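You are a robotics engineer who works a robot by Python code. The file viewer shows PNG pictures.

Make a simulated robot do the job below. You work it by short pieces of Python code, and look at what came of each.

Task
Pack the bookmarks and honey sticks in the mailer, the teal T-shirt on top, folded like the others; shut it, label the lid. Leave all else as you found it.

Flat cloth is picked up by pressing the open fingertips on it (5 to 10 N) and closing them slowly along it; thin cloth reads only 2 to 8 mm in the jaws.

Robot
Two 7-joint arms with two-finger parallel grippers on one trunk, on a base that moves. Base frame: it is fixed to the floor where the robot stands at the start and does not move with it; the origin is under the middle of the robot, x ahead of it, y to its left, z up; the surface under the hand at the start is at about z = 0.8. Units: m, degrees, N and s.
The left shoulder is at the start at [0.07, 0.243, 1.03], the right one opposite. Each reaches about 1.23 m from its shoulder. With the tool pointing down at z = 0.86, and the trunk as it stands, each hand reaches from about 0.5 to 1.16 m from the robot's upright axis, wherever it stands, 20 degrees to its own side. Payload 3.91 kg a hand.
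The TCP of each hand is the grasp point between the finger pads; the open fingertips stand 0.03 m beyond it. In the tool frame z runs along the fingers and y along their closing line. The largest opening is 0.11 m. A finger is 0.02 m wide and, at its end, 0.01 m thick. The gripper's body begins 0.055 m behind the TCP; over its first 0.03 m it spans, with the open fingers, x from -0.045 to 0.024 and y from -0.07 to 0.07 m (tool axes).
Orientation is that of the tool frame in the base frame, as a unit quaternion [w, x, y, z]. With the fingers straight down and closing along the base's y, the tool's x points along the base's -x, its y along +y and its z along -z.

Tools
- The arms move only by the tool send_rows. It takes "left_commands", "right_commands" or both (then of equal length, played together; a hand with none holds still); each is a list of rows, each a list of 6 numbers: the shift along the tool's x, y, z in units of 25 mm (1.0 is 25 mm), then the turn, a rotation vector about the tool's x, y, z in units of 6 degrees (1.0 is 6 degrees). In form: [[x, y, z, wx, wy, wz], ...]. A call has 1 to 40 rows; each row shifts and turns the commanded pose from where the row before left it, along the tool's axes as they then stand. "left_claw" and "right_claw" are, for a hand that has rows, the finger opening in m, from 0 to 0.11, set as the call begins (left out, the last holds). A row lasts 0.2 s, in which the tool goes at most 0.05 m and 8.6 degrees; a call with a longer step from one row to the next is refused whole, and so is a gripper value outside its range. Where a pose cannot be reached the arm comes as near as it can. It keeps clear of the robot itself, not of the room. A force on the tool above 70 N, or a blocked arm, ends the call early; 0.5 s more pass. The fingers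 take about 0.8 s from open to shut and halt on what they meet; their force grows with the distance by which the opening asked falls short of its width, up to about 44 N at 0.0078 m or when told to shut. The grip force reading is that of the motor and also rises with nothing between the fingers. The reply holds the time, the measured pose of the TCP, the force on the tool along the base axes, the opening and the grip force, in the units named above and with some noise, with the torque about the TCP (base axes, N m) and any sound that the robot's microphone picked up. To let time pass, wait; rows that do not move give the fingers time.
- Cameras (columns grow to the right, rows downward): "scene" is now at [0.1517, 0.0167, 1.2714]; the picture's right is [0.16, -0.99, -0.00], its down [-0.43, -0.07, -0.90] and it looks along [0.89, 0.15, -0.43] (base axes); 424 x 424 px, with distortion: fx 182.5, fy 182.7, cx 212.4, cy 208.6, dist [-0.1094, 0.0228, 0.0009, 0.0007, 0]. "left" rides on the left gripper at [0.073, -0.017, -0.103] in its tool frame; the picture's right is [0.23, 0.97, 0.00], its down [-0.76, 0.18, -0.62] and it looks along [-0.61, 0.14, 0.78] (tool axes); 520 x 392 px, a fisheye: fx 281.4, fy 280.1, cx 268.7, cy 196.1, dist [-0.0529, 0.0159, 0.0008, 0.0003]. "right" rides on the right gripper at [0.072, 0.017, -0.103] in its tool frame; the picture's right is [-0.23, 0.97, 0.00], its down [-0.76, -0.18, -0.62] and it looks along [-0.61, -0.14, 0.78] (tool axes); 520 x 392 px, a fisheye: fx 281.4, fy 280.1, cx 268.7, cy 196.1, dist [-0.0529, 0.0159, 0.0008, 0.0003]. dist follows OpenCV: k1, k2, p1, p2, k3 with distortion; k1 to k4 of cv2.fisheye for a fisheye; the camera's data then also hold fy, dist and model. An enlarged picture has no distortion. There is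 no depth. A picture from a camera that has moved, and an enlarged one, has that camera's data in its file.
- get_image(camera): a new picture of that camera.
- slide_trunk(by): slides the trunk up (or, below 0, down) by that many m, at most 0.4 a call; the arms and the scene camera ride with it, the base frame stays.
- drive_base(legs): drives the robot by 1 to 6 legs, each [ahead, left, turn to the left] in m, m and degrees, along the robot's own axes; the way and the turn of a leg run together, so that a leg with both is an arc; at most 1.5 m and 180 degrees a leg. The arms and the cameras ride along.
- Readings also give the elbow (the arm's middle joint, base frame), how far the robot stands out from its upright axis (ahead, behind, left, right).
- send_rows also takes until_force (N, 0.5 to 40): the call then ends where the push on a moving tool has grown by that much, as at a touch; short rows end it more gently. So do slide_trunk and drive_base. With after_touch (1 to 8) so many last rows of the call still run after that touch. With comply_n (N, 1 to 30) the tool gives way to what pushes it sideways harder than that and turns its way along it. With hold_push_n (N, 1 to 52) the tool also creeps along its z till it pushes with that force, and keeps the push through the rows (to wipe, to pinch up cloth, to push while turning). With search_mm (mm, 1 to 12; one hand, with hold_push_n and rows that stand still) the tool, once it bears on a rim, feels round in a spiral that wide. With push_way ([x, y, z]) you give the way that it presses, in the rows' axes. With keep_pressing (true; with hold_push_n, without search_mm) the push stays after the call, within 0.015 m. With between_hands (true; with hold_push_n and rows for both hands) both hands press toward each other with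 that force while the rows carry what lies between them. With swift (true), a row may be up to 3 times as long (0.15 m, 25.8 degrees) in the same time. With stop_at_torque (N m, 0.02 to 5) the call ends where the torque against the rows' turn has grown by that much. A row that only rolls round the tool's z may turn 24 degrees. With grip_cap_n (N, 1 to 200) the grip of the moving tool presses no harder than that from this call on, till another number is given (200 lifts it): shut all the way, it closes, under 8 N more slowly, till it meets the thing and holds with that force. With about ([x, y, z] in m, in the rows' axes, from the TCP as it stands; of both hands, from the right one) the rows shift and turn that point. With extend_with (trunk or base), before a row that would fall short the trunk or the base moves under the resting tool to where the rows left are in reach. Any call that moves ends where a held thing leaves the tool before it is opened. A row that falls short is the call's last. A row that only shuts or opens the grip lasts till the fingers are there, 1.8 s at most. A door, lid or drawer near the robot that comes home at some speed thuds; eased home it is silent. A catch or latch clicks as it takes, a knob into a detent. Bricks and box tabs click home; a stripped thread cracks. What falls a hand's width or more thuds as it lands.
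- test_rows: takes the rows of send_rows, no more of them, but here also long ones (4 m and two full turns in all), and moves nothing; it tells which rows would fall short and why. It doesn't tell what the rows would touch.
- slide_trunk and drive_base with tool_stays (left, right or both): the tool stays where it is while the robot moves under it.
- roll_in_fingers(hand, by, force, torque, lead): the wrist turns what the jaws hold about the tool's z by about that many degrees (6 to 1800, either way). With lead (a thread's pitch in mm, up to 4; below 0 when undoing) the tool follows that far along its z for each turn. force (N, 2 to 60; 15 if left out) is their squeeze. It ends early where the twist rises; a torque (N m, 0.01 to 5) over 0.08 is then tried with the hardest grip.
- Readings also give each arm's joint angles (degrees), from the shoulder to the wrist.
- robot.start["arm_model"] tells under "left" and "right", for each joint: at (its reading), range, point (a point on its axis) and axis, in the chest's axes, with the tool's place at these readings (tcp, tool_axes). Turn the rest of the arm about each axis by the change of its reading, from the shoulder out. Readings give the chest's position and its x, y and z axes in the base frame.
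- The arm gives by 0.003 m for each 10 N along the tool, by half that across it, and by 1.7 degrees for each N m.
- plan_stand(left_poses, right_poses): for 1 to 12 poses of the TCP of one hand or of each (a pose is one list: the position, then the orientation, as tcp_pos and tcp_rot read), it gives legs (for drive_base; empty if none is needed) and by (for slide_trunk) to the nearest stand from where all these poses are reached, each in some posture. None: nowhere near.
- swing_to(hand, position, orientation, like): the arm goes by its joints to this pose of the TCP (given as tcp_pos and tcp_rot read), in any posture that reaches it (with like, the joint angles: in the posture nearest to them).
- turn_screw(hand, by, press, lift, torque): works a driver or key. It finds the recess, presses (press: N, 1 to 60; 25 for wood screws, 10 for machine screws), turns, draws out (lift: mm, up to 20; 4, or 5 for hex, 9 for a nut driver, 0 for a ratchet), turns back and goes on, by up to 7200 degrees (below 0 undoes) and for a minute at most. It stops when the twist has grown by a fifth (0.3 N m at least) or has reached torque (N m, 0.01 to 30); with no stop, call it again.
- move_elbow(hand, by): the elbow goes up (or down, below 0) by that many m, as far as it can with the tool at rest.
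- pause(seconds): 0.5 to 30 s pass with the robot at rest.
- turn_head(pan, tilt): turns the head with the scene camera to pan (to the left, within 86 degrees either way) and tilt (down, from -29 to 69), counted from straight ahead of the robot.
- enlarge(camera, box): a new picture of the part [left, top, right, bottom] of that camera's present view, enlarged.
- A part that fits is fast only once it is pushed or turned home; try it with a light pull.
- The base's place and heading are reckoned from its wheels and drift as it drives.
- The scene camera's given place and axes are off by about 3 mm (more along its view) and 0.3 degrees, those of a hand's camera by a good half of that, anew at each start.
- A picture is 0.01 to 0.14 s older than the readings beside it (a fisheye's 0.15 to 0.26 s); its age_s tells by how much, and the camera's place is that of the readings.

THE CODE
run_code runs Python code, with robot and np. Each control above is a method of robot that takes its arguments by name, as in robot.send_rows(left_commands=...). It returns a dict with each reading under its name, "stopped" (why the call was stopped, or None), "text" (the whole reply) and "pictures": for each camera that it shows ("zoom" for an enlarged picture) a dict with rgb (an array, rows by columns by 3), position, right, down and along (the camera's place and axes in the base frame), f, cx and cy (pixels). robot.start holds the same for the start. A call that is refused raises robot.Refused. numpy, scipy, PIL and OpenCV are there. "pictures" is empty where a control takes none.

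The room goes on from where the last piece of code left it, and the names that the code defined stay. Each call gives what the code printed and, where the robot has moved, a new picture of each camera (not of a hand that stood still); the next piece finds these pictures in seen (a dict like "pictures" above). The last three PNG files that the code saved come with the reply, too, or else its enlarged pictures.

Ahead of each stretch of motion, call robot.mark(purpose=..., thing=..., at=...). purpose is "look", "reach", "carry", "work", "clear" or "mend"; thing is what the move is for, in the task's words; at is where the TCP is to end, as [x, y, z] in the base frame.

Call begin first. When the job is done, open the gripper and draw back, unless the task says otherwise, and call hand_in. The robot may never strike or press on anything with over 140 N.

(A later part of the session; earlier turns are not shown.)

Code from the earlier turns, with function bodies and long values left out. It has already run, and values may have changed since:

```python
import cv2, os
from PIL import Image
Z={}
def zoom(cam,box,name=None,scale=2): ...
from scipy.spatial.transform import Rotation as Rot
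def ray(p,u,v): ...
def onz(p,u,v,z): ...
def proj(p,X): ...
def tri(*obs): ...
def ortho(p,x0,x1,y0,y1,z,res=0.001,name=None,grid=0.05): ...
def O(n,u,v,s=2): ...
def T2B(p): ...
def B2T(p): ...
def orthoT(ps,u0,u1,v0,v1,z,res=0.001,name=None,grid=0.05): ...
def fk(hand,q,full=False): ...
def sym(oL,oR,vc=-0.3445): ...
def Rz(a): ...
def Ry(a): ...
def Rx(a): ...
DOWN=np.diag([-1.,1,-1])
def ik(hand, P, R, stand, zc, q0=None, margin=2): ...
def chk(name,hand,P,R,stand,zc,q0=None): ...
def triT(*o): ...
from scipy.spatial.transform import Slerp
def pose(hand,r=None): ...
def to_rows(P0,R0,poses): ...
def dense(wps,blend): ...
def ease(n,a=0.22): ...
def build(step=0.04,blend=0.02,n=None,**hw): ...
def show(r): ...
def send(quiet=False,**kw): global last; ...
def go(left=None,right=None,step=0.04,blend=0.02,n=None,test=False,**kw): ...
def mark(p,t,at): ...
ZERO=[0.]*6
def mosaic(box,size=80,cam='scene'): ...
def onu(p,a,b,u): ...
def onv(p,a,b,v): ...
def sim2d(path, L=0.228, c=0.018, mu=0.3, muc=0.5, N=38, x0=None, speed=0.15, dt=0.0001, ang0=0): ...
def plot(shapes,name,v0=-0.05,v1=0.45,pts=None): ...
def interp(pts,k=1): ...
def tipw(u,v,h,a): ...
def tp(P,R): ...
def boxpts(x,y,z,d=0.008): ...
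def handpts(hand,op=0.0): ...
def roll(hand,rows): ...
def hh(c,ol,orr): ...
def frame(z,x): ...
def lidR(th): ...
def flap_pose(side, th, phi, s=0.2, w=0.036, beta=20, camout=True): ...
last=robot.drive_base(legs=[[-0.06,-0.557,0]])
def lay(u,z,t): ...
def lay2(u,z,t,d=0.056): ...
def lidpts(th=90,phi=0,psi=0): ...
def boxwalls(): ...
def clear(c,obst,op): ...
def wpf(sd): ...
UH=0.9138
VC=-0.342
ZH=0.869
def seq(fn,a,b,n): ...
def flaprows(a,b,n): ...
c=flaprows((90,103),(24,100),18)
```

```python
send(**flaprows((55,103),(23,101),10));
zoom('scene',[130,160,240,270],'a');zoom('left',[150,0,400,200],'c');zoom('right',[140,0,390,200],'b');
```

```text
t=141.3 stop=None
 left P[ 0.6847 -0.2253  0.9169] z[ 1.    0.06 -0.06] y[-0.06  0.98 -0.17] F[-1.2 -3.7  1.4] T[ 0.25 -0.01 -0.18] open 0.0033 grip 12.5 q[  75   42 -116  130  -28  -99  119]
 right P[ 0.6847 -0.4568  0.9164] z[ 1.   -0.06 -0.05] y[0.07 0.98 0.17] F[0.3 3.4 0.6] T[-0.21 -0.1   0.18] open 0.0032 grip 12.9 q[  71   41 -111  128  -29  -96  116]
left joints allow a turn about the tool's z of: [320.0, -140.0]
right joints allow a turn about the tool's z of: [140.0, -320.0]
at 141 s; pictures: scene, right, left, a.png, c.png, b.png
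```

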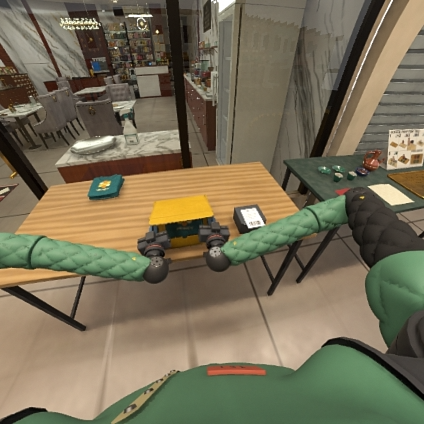

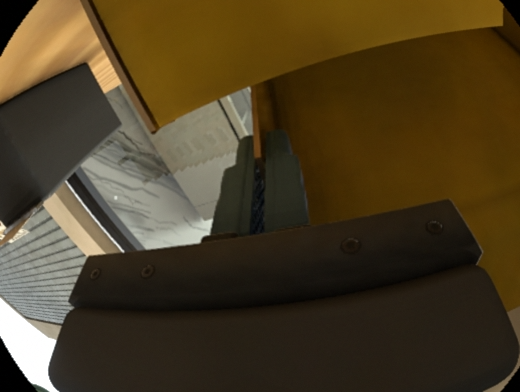

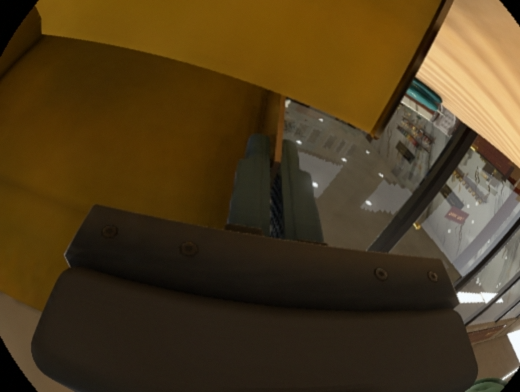

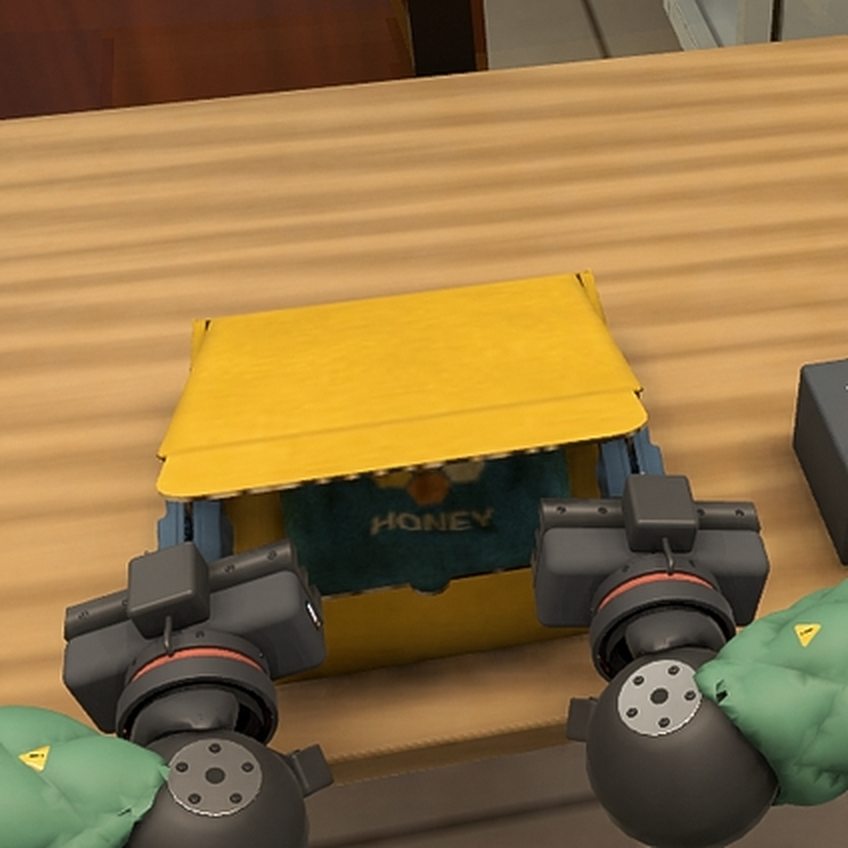

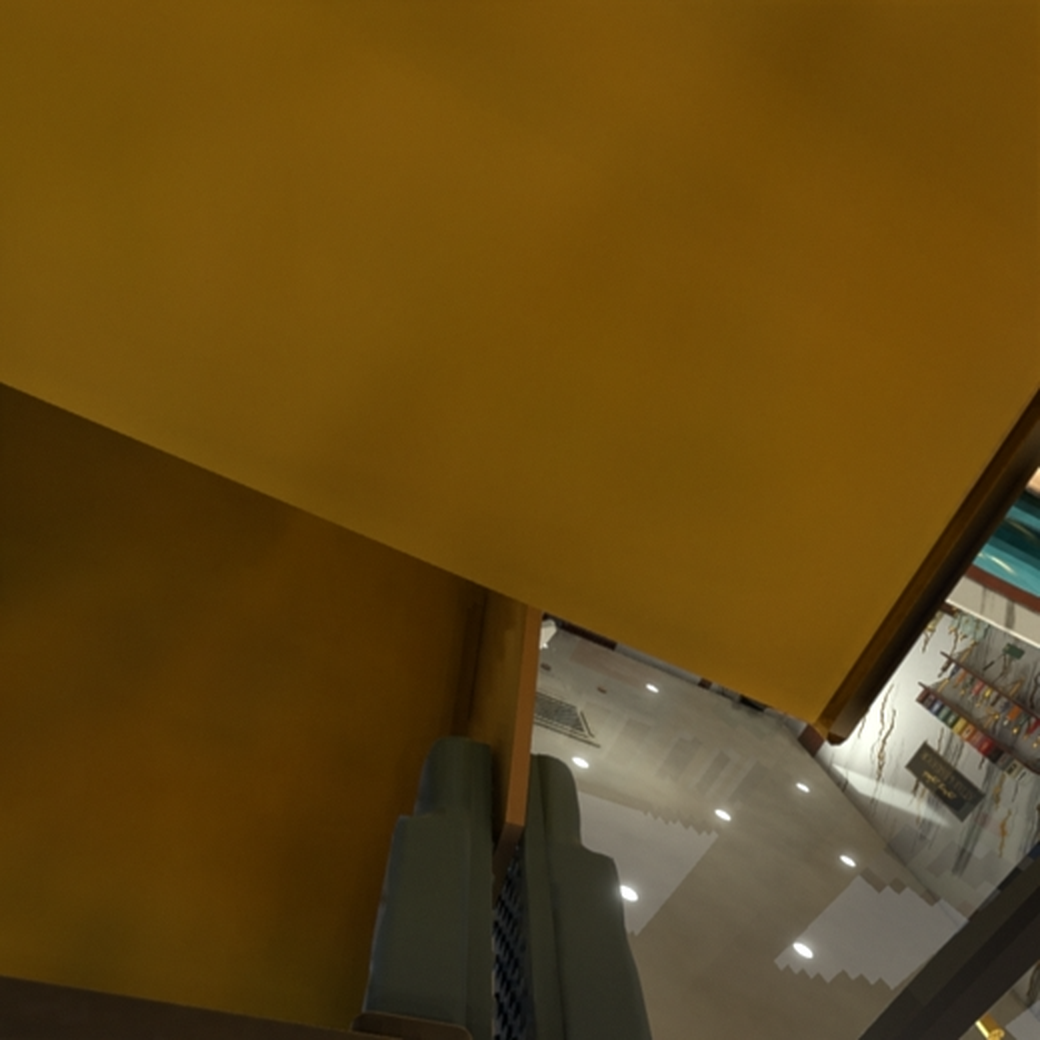

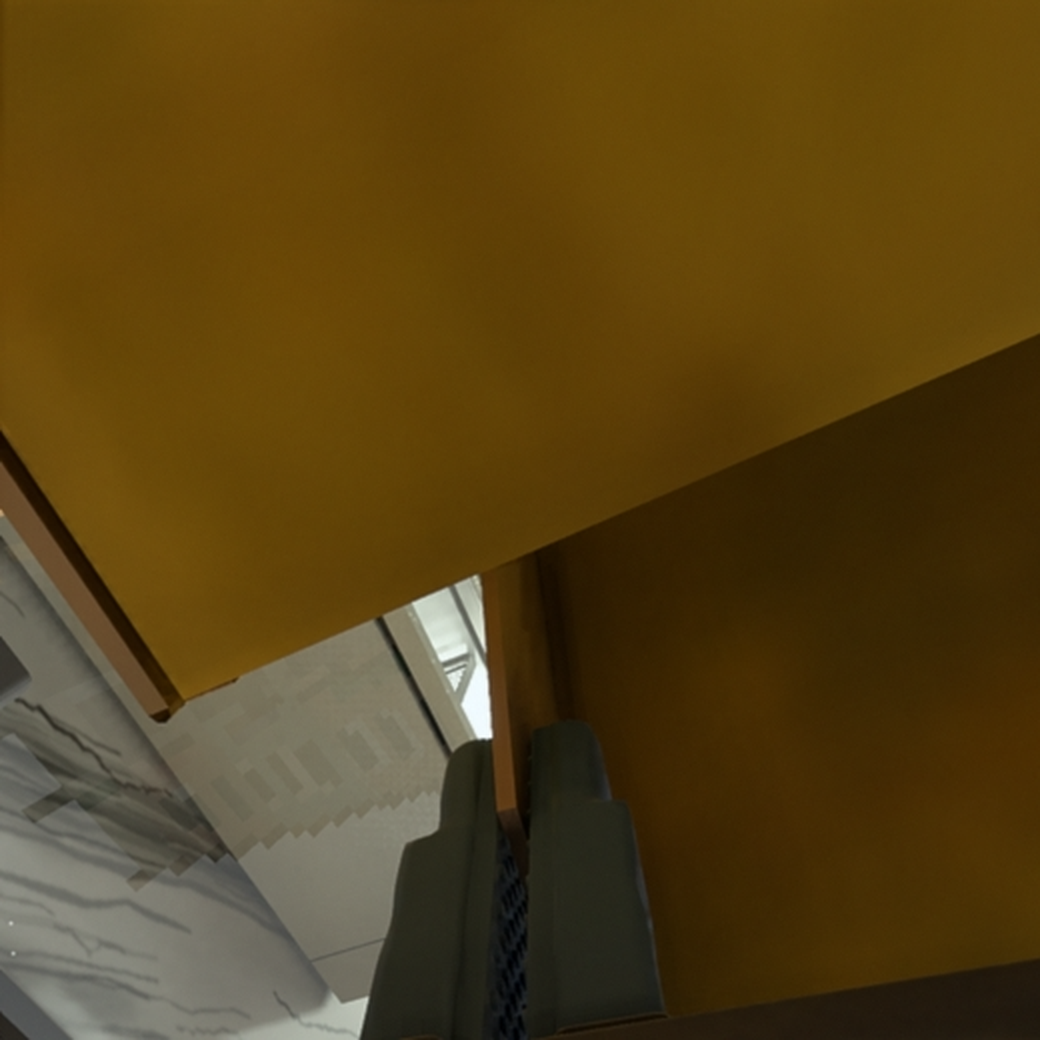

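```python
def tuck_pose(th,psi,t=0.037,lat=0.103,LS=0.25):
    Rl=lidR(th); root=np.array([UH,VC,ZH])+Rl@[0,0,LS]; et=Rl@Ry(-psi)@[0,0,1.]
    R=frame([0,-1,0],-et); return tp(root+et*t+[0,lat,0],R)
s3=(0.037,-0.335,-1.4); zc=last['chest position'][2]; print(zc)
q=last['left_joint angles']
for a in[(23,0),(23,50),(23,100),(12,100)]: q=chk(str(a),'left',*tuck_pose(*a),s3,zc,q)
P0,R0=flap_pose(1,23,90); P1,R1=tuck_pose(23,0,lat=0.145)
Rm=Slerp([0,1],Rot.from_matrix([R0,R1]))
wl=[(P0-0.055*R0[:,2],R0),(P0-0.075*R0[:,2]+[0,0.05,0.01],Rm(0.15).as_matrix()),(P1+[-0.02,0.03,-0.005],Rm(0.75).as_matrix()),(P1,R1)]
c=build(0.04,0.012,left=wl); print(len(c['left_commands']),robot.test_rows(**c)['text'],clear(c,np.vstack(lidpts(23,90)+[boxwalls()]),0.02),hh(c,0.02,0.003).min())
print([round((handpts('left',0.02)@R.T+P)[:,2].min(),3) for P,R in roll('left',c['left_commands'])])
```

```text
1.2395
(23, 0) left q [ 107.   52. -145.  118. -134.  -46.  137.] err 0.000 0.0 elbow [0.47 0.31 1.32]
(23, 50) left q [  95.   56. -133.  116. -144.  -43.   93.] err 0.000 0.0 elbow [0.45 0.33 1.25]
(23, 100) left q [  85.   57. -121.  112. -154.  -41.   52.] err 0.000 0.0 elbow [0.44 0.33 1.2 ]
(12, 100) left q [  79.   56. -118.  109. -156.  -42.   39.] err 0.000 0.0 elbow [0.44 0.33 1.16]
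21 every row is in reach {'left': array([0.004, 0.007, 0.025, 0.037, 0.048, 0.052, 0.049, 0.048, 0.046, 0.046, 0.046, 0.047, 0.048, 0.05 , 0.053, 0.05 , 0.043, 0.037, 0.033, 0.03 , 0.029])} 0.069
[np.float64(0.823), np.float64(0.823), np.float64(0.823), np.float64(0.821), np.float64(0.817), np.float64(0.814), np.float64(0.813), np.float64(0.813), np.float64(0.814), np.float64(0.818), np.float64(0.823), np.float64(0.829), np.float64(0.838), np.float64(0.847), np.float64(0.859), np.float64(0.869), np.float64(0.879), np.float64(0.89), np.float64(0.895), np.float64(0.899), np.float64(0.901)]
at 141 s; pictures: scene
```

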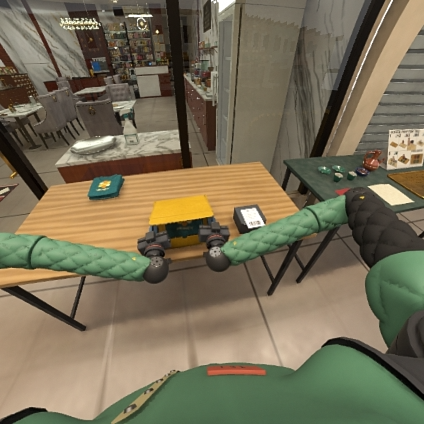

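```python
send(**flaprows((23,101),(23,90),3));
mark('reach','mailer lid',tuck_pose(23,0)[0])
send(left_commands=[ZERO],left_claw=0.016,quiet=True)
c=build(0.04,0.012,left=wl)
send(**c,left_claw=0.022);
zoom('scene',[130,160,240,270],'a');zoom('left',[130,0,420,250],'c');
```

```text
t=142.4 stop=None
 left P[ 0.6837 -0.2184  0.9167] z[ 1.   -0.01 -0.05] y[0.01 1.   0.01] F[ 0.8 -4.9 -0.3] T[ 0.2   0.18 -0.11] open 0.0029 grip 10.6 q[  78   43 -120  130  -28  -96  112]
 right P[ 0.684  -0.4653  0.9161] z[ 1.    0.01 -0.05] y[-0.01  1.   -0.01] F[-1.6  4.3  1.2] T[-0.17 -0.18  0.18] open 0.0030 grip 11.2 q[  74   42 -116  129  -30  -92  109]
left joints allow a turn about the tool's z of: [310.0, -160.0]
right joints allow a turn about the tool's z of: [160.0, -310.0]
t=148.7 stop=None
 left P[ 0.6529 -0.1654  0.9816] z[ 0. -1. -0.] y[ 0.39 -0.    0.92] F[-0.1  0.3  0.6] T[0.01 0.02 0.  ] open 0.0217 grip 0.1 q[ 101   62 -134  117 -151  -44  152]
 right P[ 0.685  -0.4649  0.9159] z[ 1.    0.   -0.05] y[-0.    1.   -0.01] F[ 0.4 -0.2  0.8] T[-0.08 -0.07  0.07] open 0.0027 grip 10.4 q[  75   43 -115  129  -30  -92  109]
left joints allow a turn about the tool's z of: [330.0, -30.0]
at 149 s; pictures: scene, right, left, a.png, c.png
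```

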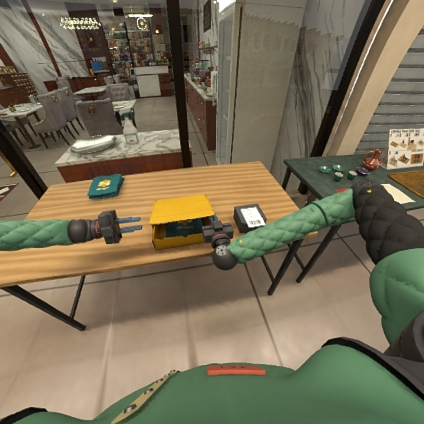

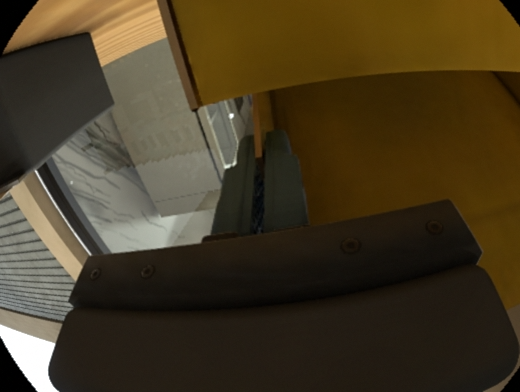

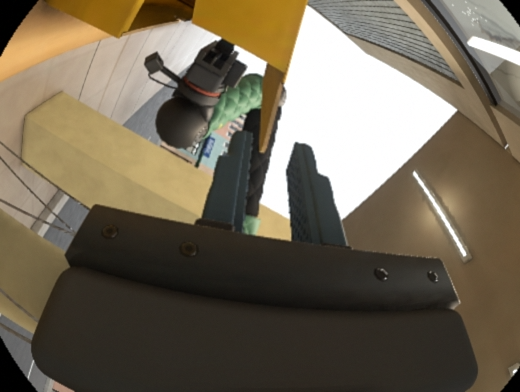

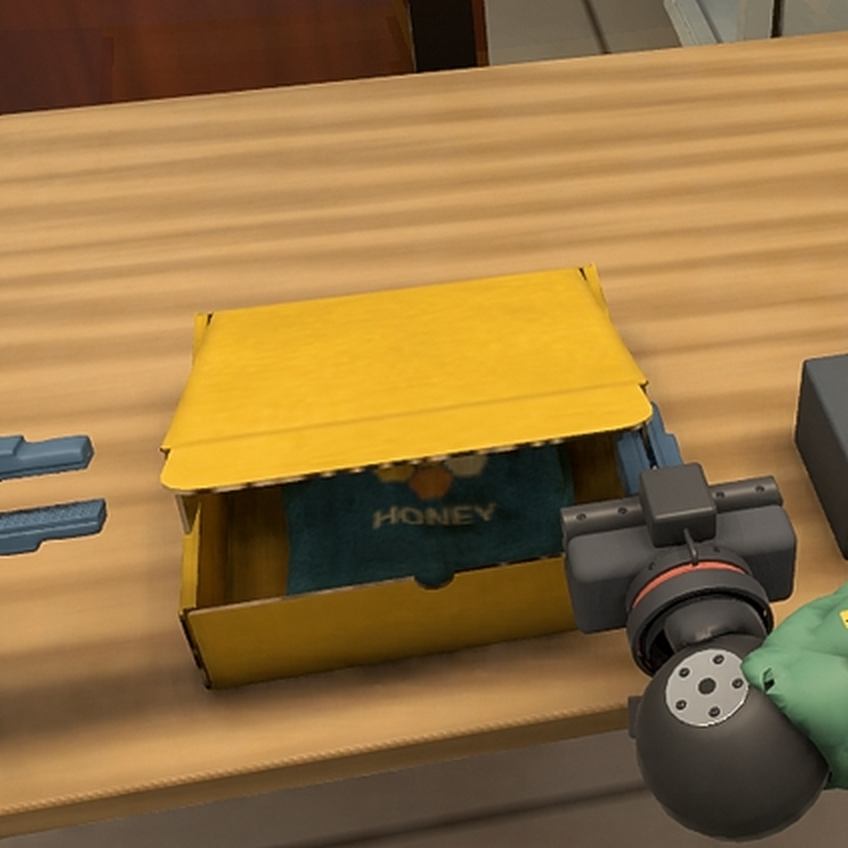

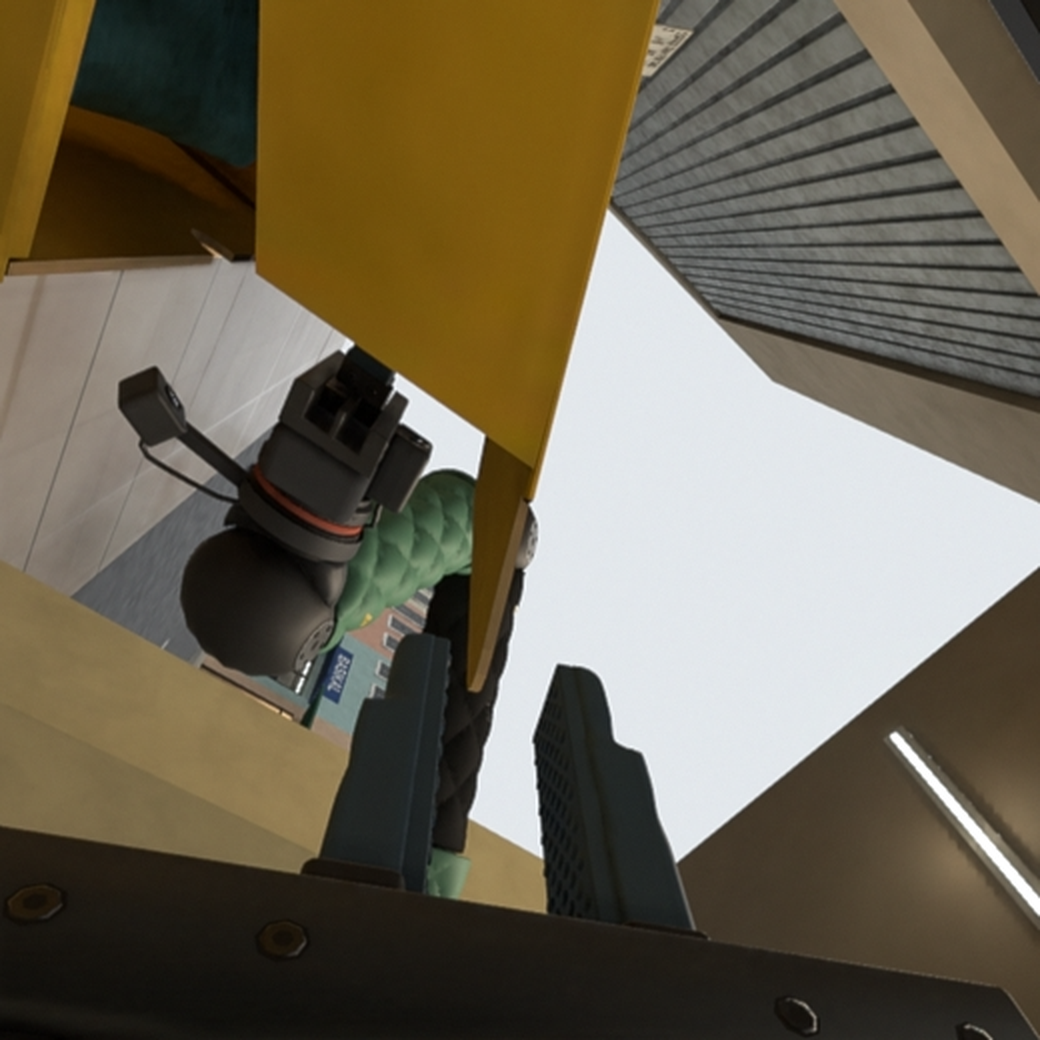

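```python
print('lid FL corner',triT(O('a',161,449),O('c',533,499)))
print('flap corner',triT(O('a',186,533),O('c',257,272)))
print('front wall top L',triT(O('a',189,611),O('c',12,266)))
print('notch',triT(O('a',432,589),O('c',194,232)))
for n,px,z in[('FLt',(178,614),0.868),('FLb',(208,688),0.8),('BL',(195,315),0.868),('BR',(597,264),0.868),('fw',(560,556),0.868)]: print(n,B2T(onz(*O('a',*px),z)))
print('lid corners sym',sym(O('a',161,449),O('a',648,383),VC))
for px in[(533,499),(537,470),(257,272),(655,20)]: print(px,onv(*O('c',*px),VC+0.1245))
for px in[(522,503),(492,660)]: print(px,onv(*O('c',*px),VC+0.118))
pts=[np.array([UH,VC,ZH])+lidR(23)@[0,0.1235,s] for s in(0.25,0.241)]; print(pts)
def overlay(p,X,name,scale=2):
    im=np.array(Image.fromarray(p['rgb']).resize((p['rgb'].shape[1]*scale,p['rgb'].shape[0]*scale),Image.LANCZOS))
    for a,b in proj(p,T2B(X)):
        if abs(a)<2000 and abs(b)<2000: cv2.circle(im,(int((a+.5)*scale),int((b+.5)*scale)),2,(255,0,0),-1)
    Image.fromarray(im).save(name+'.png')
def edges(th,phi,psi):
    def ln(a,b): return np.linspace(a,b,25)
    L_=np.vstack([ln([0,sd*.1235,0],[0,sd*.1235,.25]) for sd in(1,-1)]+[ln([0,-.1235,.25],[0,.1235,.25])])
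    T_=np.vstack([ln([0,sd*.118,0],[0,sd*.118,.06]) for sd in(1,-1)]+[ln([0,-.118,.06],[0,.118,.06])])@Ry(-psi).T+[0,0,.25]
    F=np.vstack([ln([0,0,.241],[0,.058,.22]),ln([0,.058,.22],[0,.058,.105])])@Rz(phi).T+[0,.1235,0]
    B_=np.vstack([ln([.6585,VC+.135,.868],[.6585,VC-.135,.868]),ln([.6615,VC+.126,.868],[.6615,VC-.126,.868])]+[ln([.6585,VC+sd*.135,.868],[.916,VC+sd*.135,.868]) for sd in(1,-1)])
    return np.vstack([np.vstack([L_,T_,F])@lidR(th).T+[UH,VC,ZH],B_])
overlay(Z['a'],edges(23,90,0),'o1');overlay(Z['c'],edges(23,90,0),'o2')
```

```text
lid FL corner (array([ 0.6834, -0.2185,  0.9693]), [0.001, 0.001])
flap corner (array([ 0.6848, -0.217 ,  0.905 ]), [0.0009, 0.0009])
front wall top L (array([ 0.6608, -0.2125,  0.8708]), [0.0013, 0.0013])
notch (array([ 0.6604, -0.3398,  0.8592]), [0.0015, 0.0015])
FLt [ 0.6608 -0.2057  0.868 ]
FLb [ 0.6608 -0.2073  0.8   ]
BL [ 0.9133 -0.2052  0.868 ]
BR [ 0.9157 -0.4775  0.868 ]
fw [ 0.6605 -0.4112  0.868 ]
lid corners sym (array([ 0.6718, -0.2215,  0.9791]), np.float64(0.1205), np.float64(0.0001))
(533, 499) [ 0.6843 -0.2175  0.9698]
(537, 470) [ 0.6893 -0.2175  0.9669]
(257, 272) [ 0.6854 -0.2175  0.9055]
(655, 20) [ 0.7499 -0.2175  0.9417]
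(522, 503) [ 0.6809 -0.224   0.9697]
(492, 660) [ 0.6457 -0.224   0.9871]
[array([ 0.6837, -0.2185,  0.9667]), array([ 0.692 , -0.2185,  0.9632])]
at 149 s; pictures: o1.png, o2.png
```

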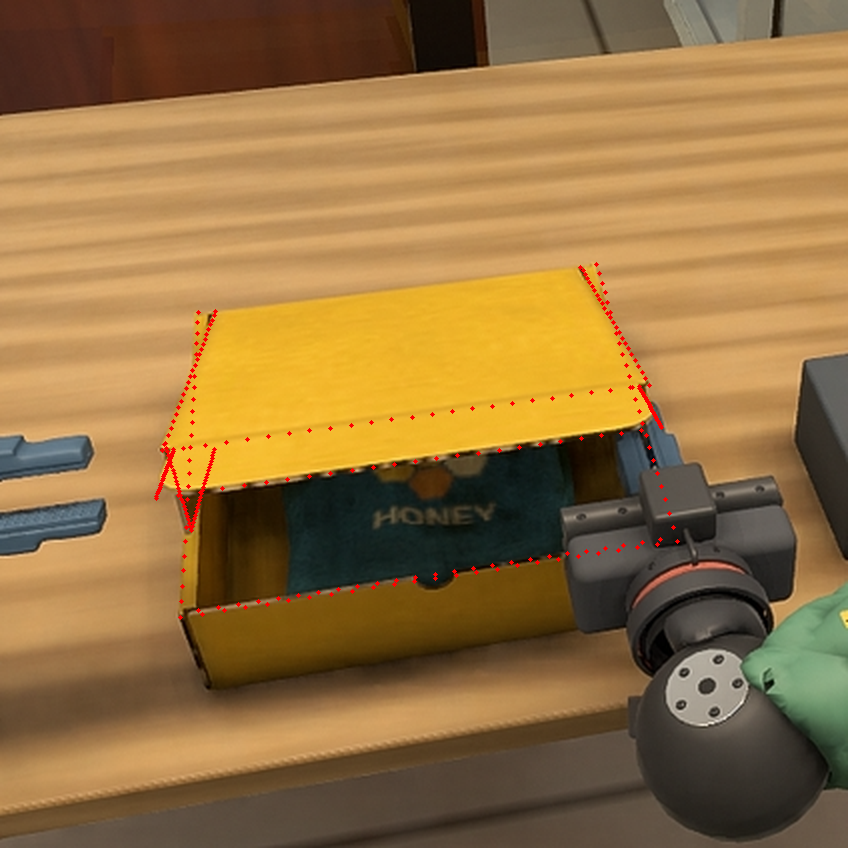

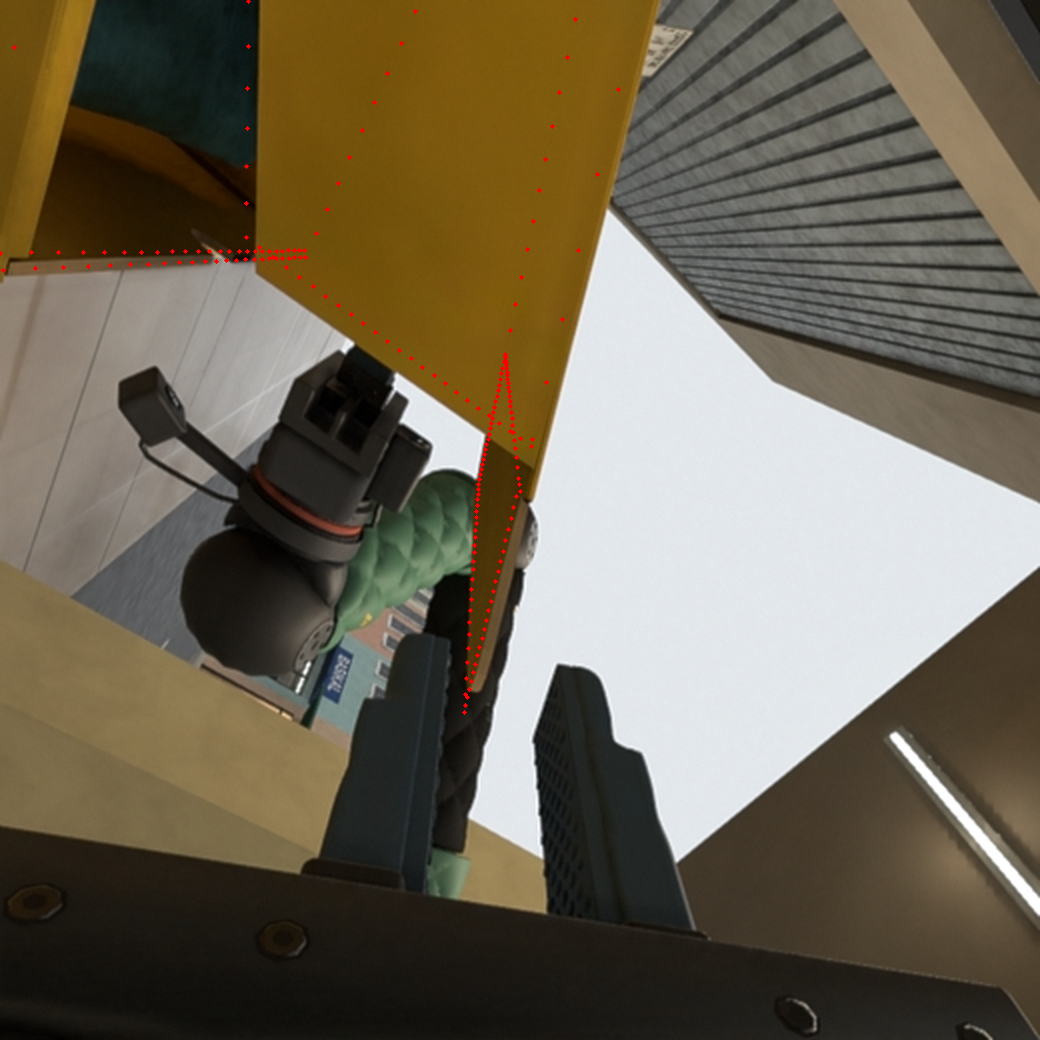

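```python
TK=dict(t=0.039,lat=0.102,LS=0.2508)
go(left=[tuck_pose(23.4,0,**TK)],step=0.02);
send(left_commands=[ZERO],left_claw=0.0,grip_cap_n=25);
zoom('left',[200,20,350,190],'c');
P0,R0=pose('right')
PR=tp([0.705,VC-0.01,1.005],DOWN)
Rm=Slerp([0,1],Rot.from_matrix([R0,DOWN]))
wr=[(P0-0.06*R0[:,2],R0),(P0+[-0.115,0,0.005],Rm(0.1).as_matrix()),(P0+[-0.12,0.01,0.10],Rm(0.5).as_matrix()),(PR[0]+[-0.05,-0.02,0.02],Rm(0.9).as_matrix()),PR]
c=build(0.04,0.014,right=wr); print(len(c['right_commands']),robot.test_rows(**c)['text'],clear(c,np.vstack(lidpts(23.5,90)+[boxwalls()]),0.02),hh(c,0.003,0.02).min())
```

```text
t=149.7 stop=None
 left P[ 0.6472 -0.2103  0.9837] z[ 0. -1.  0.] y[0.4  0.   0.92] F[-1.  -0.2  0.5] T[-0.02  0.02 -0.02] open 0.0217 grip 0.0 q[  99   59 -131  119 -146  -40  148]
 right P[ 0.685  -0.4649  0.916 ] z[ 1.    0.01 -0.05] y[-0.01  1.   -0.01] F[ 1.5 -1.6  1. ] T[ 0.01 -0.07  0.08] open 0.0027 grip 10.3 q[  75   43 -115  129  -30  -92  109]
left joints allow a turn about the tool's z of: [330.0, -30.0]
t=151.4 stop=None
 left P[ 0.6471 -0.21    0.9838] z[-0. -1.  0.] y[0.4  0.   0.92] F[-0.8  0.9  1.8] T[ 0.18 -0.11  0.08] open 0.0022 grip 27.5 q[  99   58 -131  119 -147  -40  148]
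 right P[ 0.685  -0.4649  0.9157] z[ 1.    0.   -0.05] y[-0.01  1.   -0.01] F[-0.7  0.7 -1.8] T[-0.06  0.19  0.06] open 0.0027 grip 10.6 q[  75   43 -115  129  -30  -92  109]
left joints allow a turn about the tool's z of: [330.0, -30.0]
18 right hand would fall short: row 6, 7, 8, 9, 10 (row 6: joint 4 at its end (1 is at the shoulder); short by 0.006 m and 2.0 degrees; another posture of the arm reaches the last pose; with extend_with the robot looks for a place from which the rows are in reach) {'right': array([0.009, 0.011, 0.037, 0.057, 0.066, 0.055, 0.044, 0.037, 0.035, 0.033, 0.023, 0.018, 0.017, 0.024, 0.034, 0.037, 0.037, 0.038])} 0.099
at 151 s; pictures: scene, left, c.png
```

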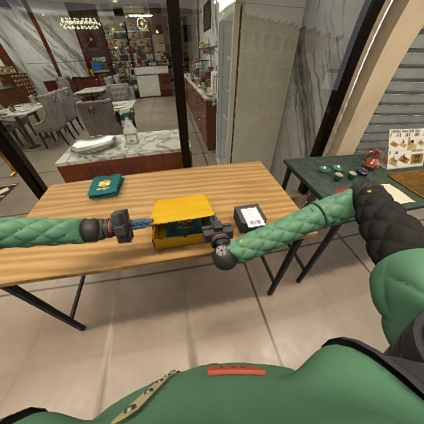

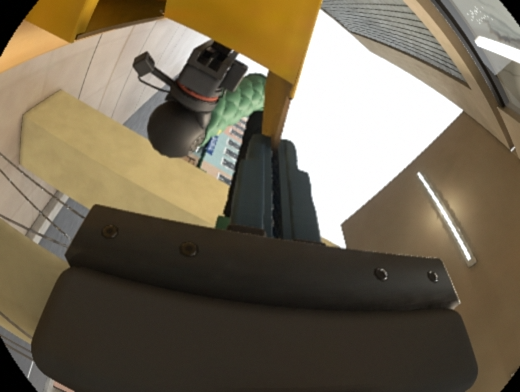

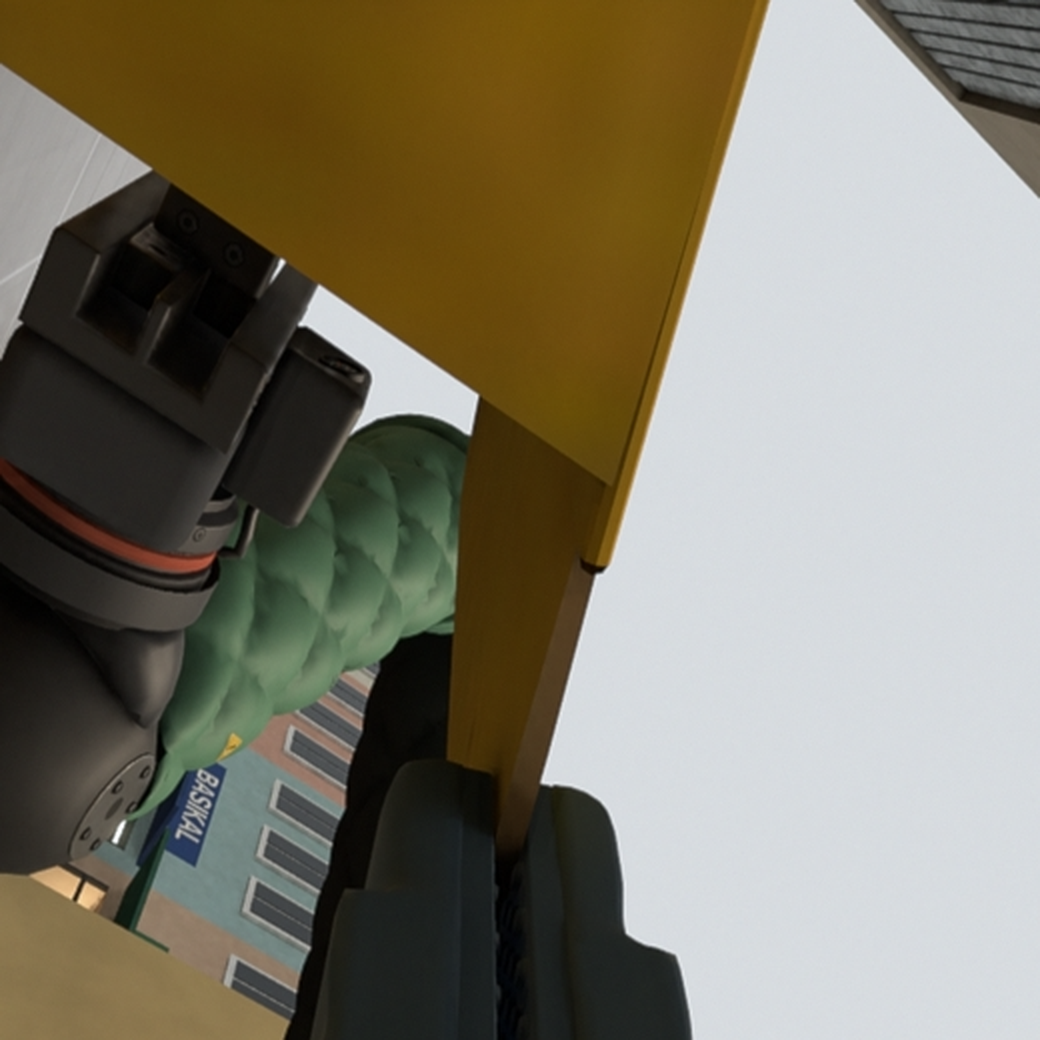

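```python
wr=[(P0-0.055*R0[:,2],R0),(P0+[-0.06,-0.05,0.015],Rm(0.08).as_matrix()),(P0+[-0.03,-0.06,0.10],Rm(0.5).as_matrix()),(PR[0]+[-0.01,-0.08,0.015],Rm(0.9).as_matrix()),PR]
c=build(0.04,0.012,right=wr); tr=robot.test_rows(**c)['text']; cl=clear(c,np.vstack(lidpts(23.5,90)+[boxwalls()]),0.02); print(len(c['right_commands']),tr,cl,hh(c,0.003,0.02).min())
assert 'every row' in tr and cl['right'][2:].min()>0.015
mark('reach','mailer lid',PR[0])
send(right_commands=[ZERO],right_claw=0.016,quiet=True)
c=build(0.04,0.012,right=wr)
send(**c);
zoom('scene',[130,160,240,270],'a');
```

```text
19 every row is in reach {'right': array([0.009, 0.011, 0.028, 0.038, 0.044, 0.036, 0.032, 0.033, 0.035, 0.039, 0.032, 0.025, 0.03 , 0.038, 0.045, 0.045, 0.041, 0.039, 0.038])} 0.099
t=156.7 stop=None
 left P[ 0.6468 -0.2104  0.9838] z[-0.01 -1.    0.  ] y[ 0.39 -0.    0.92] F[ 1.6 -2.6  0.9] T[ 0.07 -0.07 -0.2 ] open 0.0022 grip 27.2 q[  99   58 -131  119 -147  -40  148]
 right P[ 0.7037 -0.3559  1.0324] z[-0.  0. -1.] y[0. 1. 0.] F[-0.7  0.3 -0.4] T[-0.02  0.01  0.01] open 0.0154 grip 0.1 q[ 95  31 -97 112  92 -84  80]
right joints allow a turn about the tool's z of: [90.0, -250.0]
at 157 s; pictures: scene, right, a.png
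```

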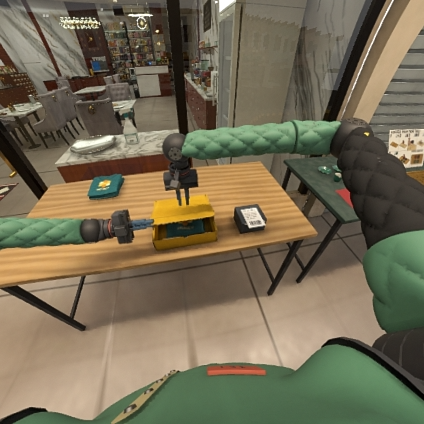

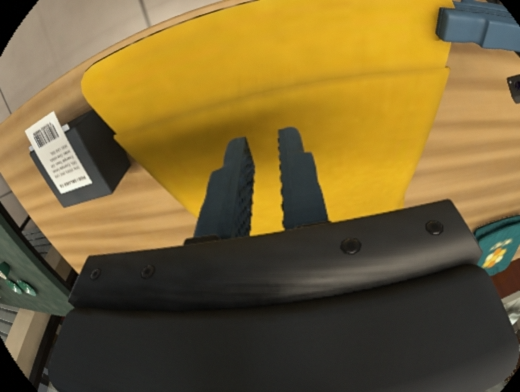

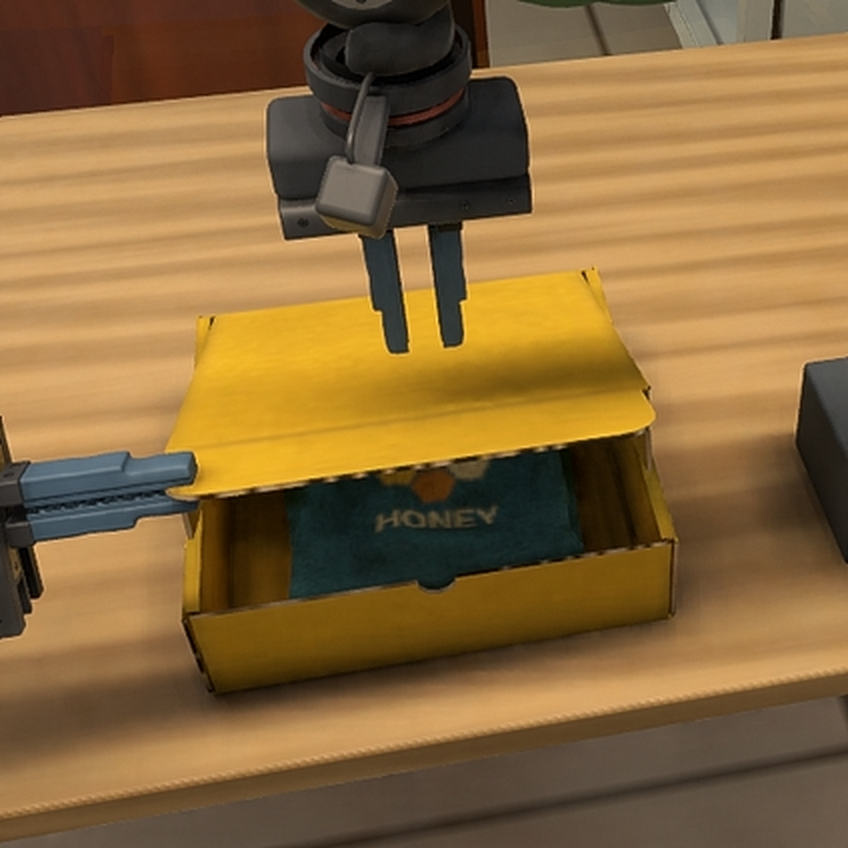

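```python
def path_rows(fn,keys,n):
    K=np.array(keys,float); d=np.r_[0,np.cumsum(np.linalg.norm(np.diff(K,axis=0)*[2.5,1],axis=1))]; t=ease(n)*d[-1]
    return to_rows(*fn(*K[0]),[fn(*[np.interp(x,d,K[:,i]) for i in range(K.shape[1])]) for x in t])
ft=lambda th,ps: tuck_pose(th,ps,**TK)
rows=path_rows(ft,[(23.4,0),(21,60),(17,97)],19)
cr=build(n=19,right=[tp([0.70,VC,0.962],DOWN)])
print(robot.test_rows(left_commands=rows,**cr)['text'],clear(dict(left_commands=rows),boxwalls(),0.003),hh(dict(left_commands=rows,**cr),0.003,0.07).min())
mark('work','mailer lid',ft(17,97)[0])
send(left_commands=rows,**cr,right_claw=0.07);
zoom('scene',[135,185,235,270],'a');zoom('left',[190,10,360,190],'c');zoom('right',[90,0,480,220],'b');
```

```text
every row is in reach {'left': array([0.067, 0.065, 0.062, 0.06 , 0.058, 0.056, 0.054, 0.053, 0.052, 0.051, 0.046, 0.04 , 0.035, 0.031, 0.027, 0.025, 0.023, 0.022, 0.022])} 0.076
t=160.9 stop=None
 left P[ 0.6654 -0.2106  0.9035] z[-0. -1. -0.] y[-0.98  0.    0.18] F[0.2 0.8 0.5] T[0.3  0.18 0.02] open 0.0022 grip 27.2 q[  82   58 -119  112 -156  -41   49]
 right P[ 0.7025 -0.3394  0.9948] z[-0.  0. -1.] y[0. 1. 0.] F[ 0.4 -0.2  0.3] T[0.03 0.   0.03] open 0.0696 grip 0.1 q[ 93  29 -99 111  89 -82  81]
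left joints allow a turn about the tool's z of: [220.0, -140.0]
right joints allow a turn about the tool's z of: [90.0, -250.0]
at 161 s; pictures: scene, right, left, a.png, c.png, b.png
```

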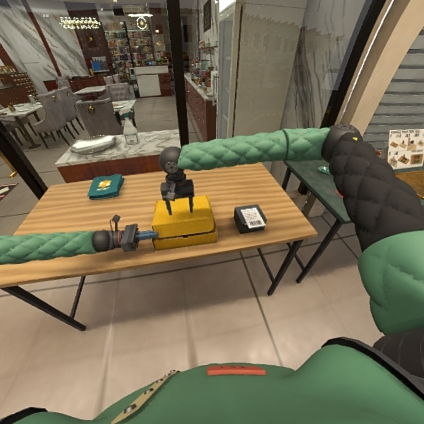

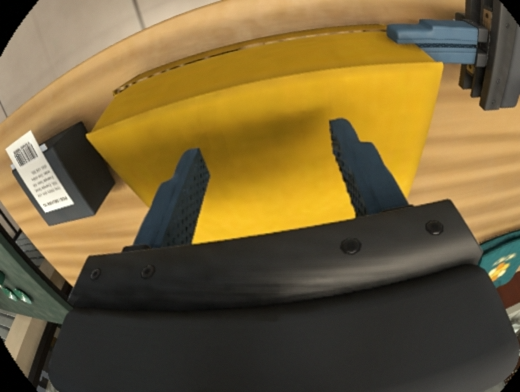

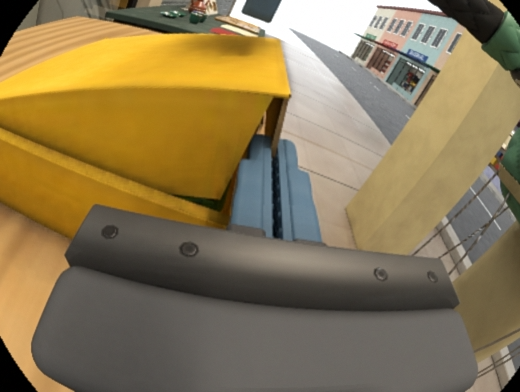

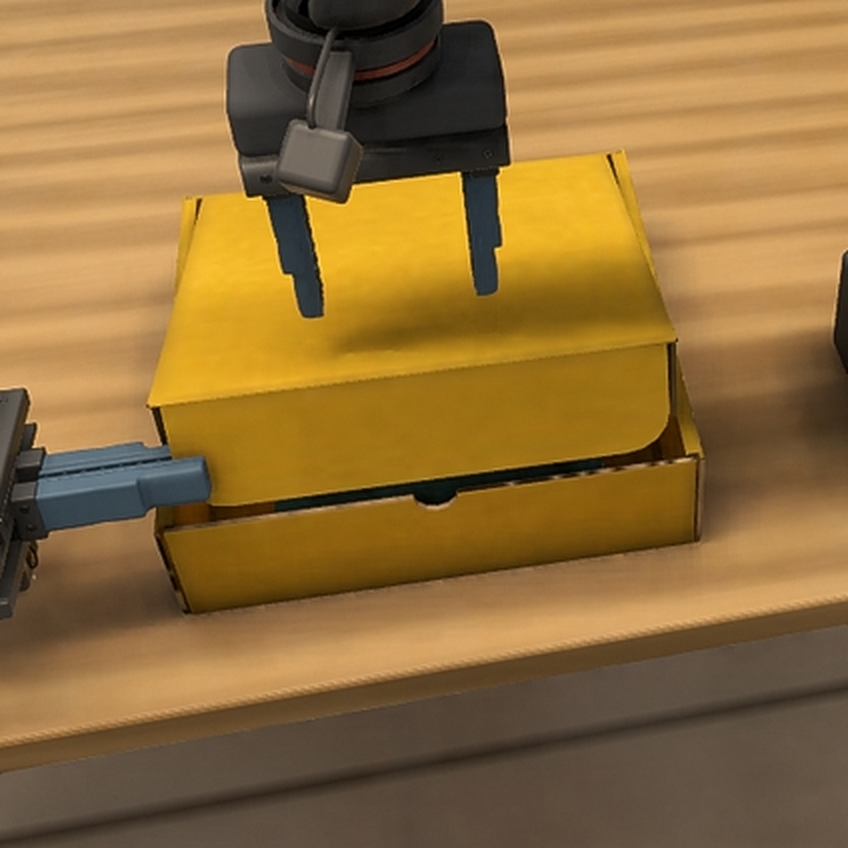

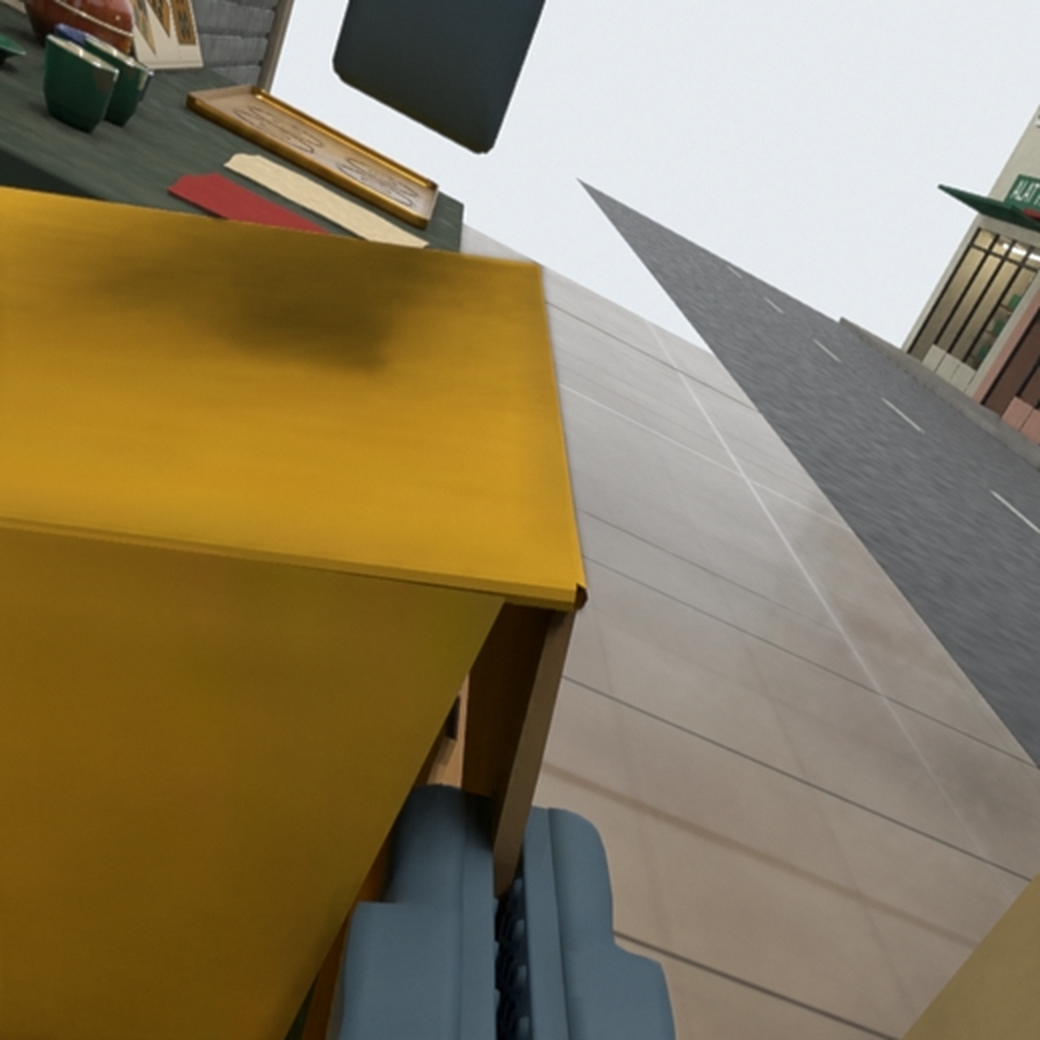

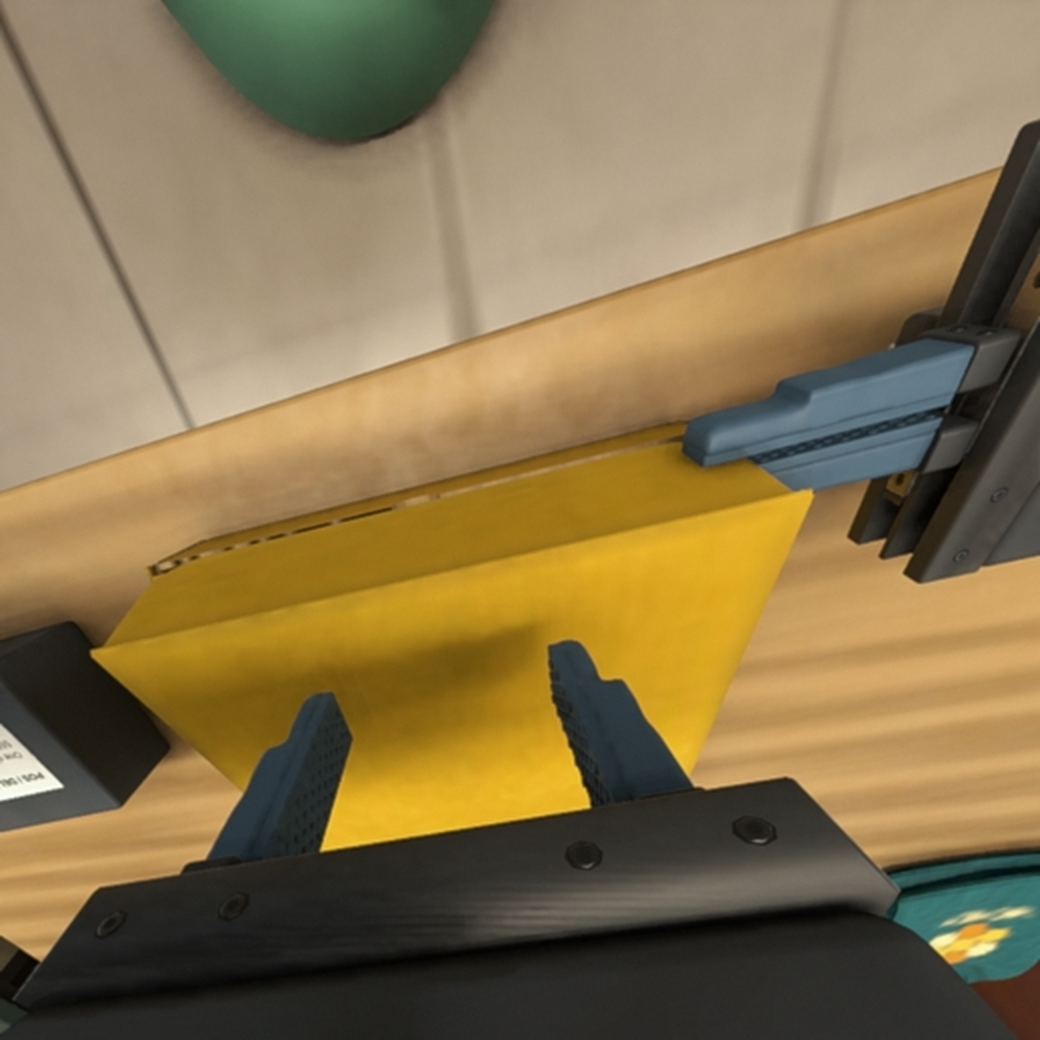

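```python
zoom('right',[250,10,400,90],'b');zoom('right',[100,40,220,120],'d');zoom('scene',[175,222,225,252],'a');
```

```text
at 161 s; pictures: b.png, d.png, a.png
```

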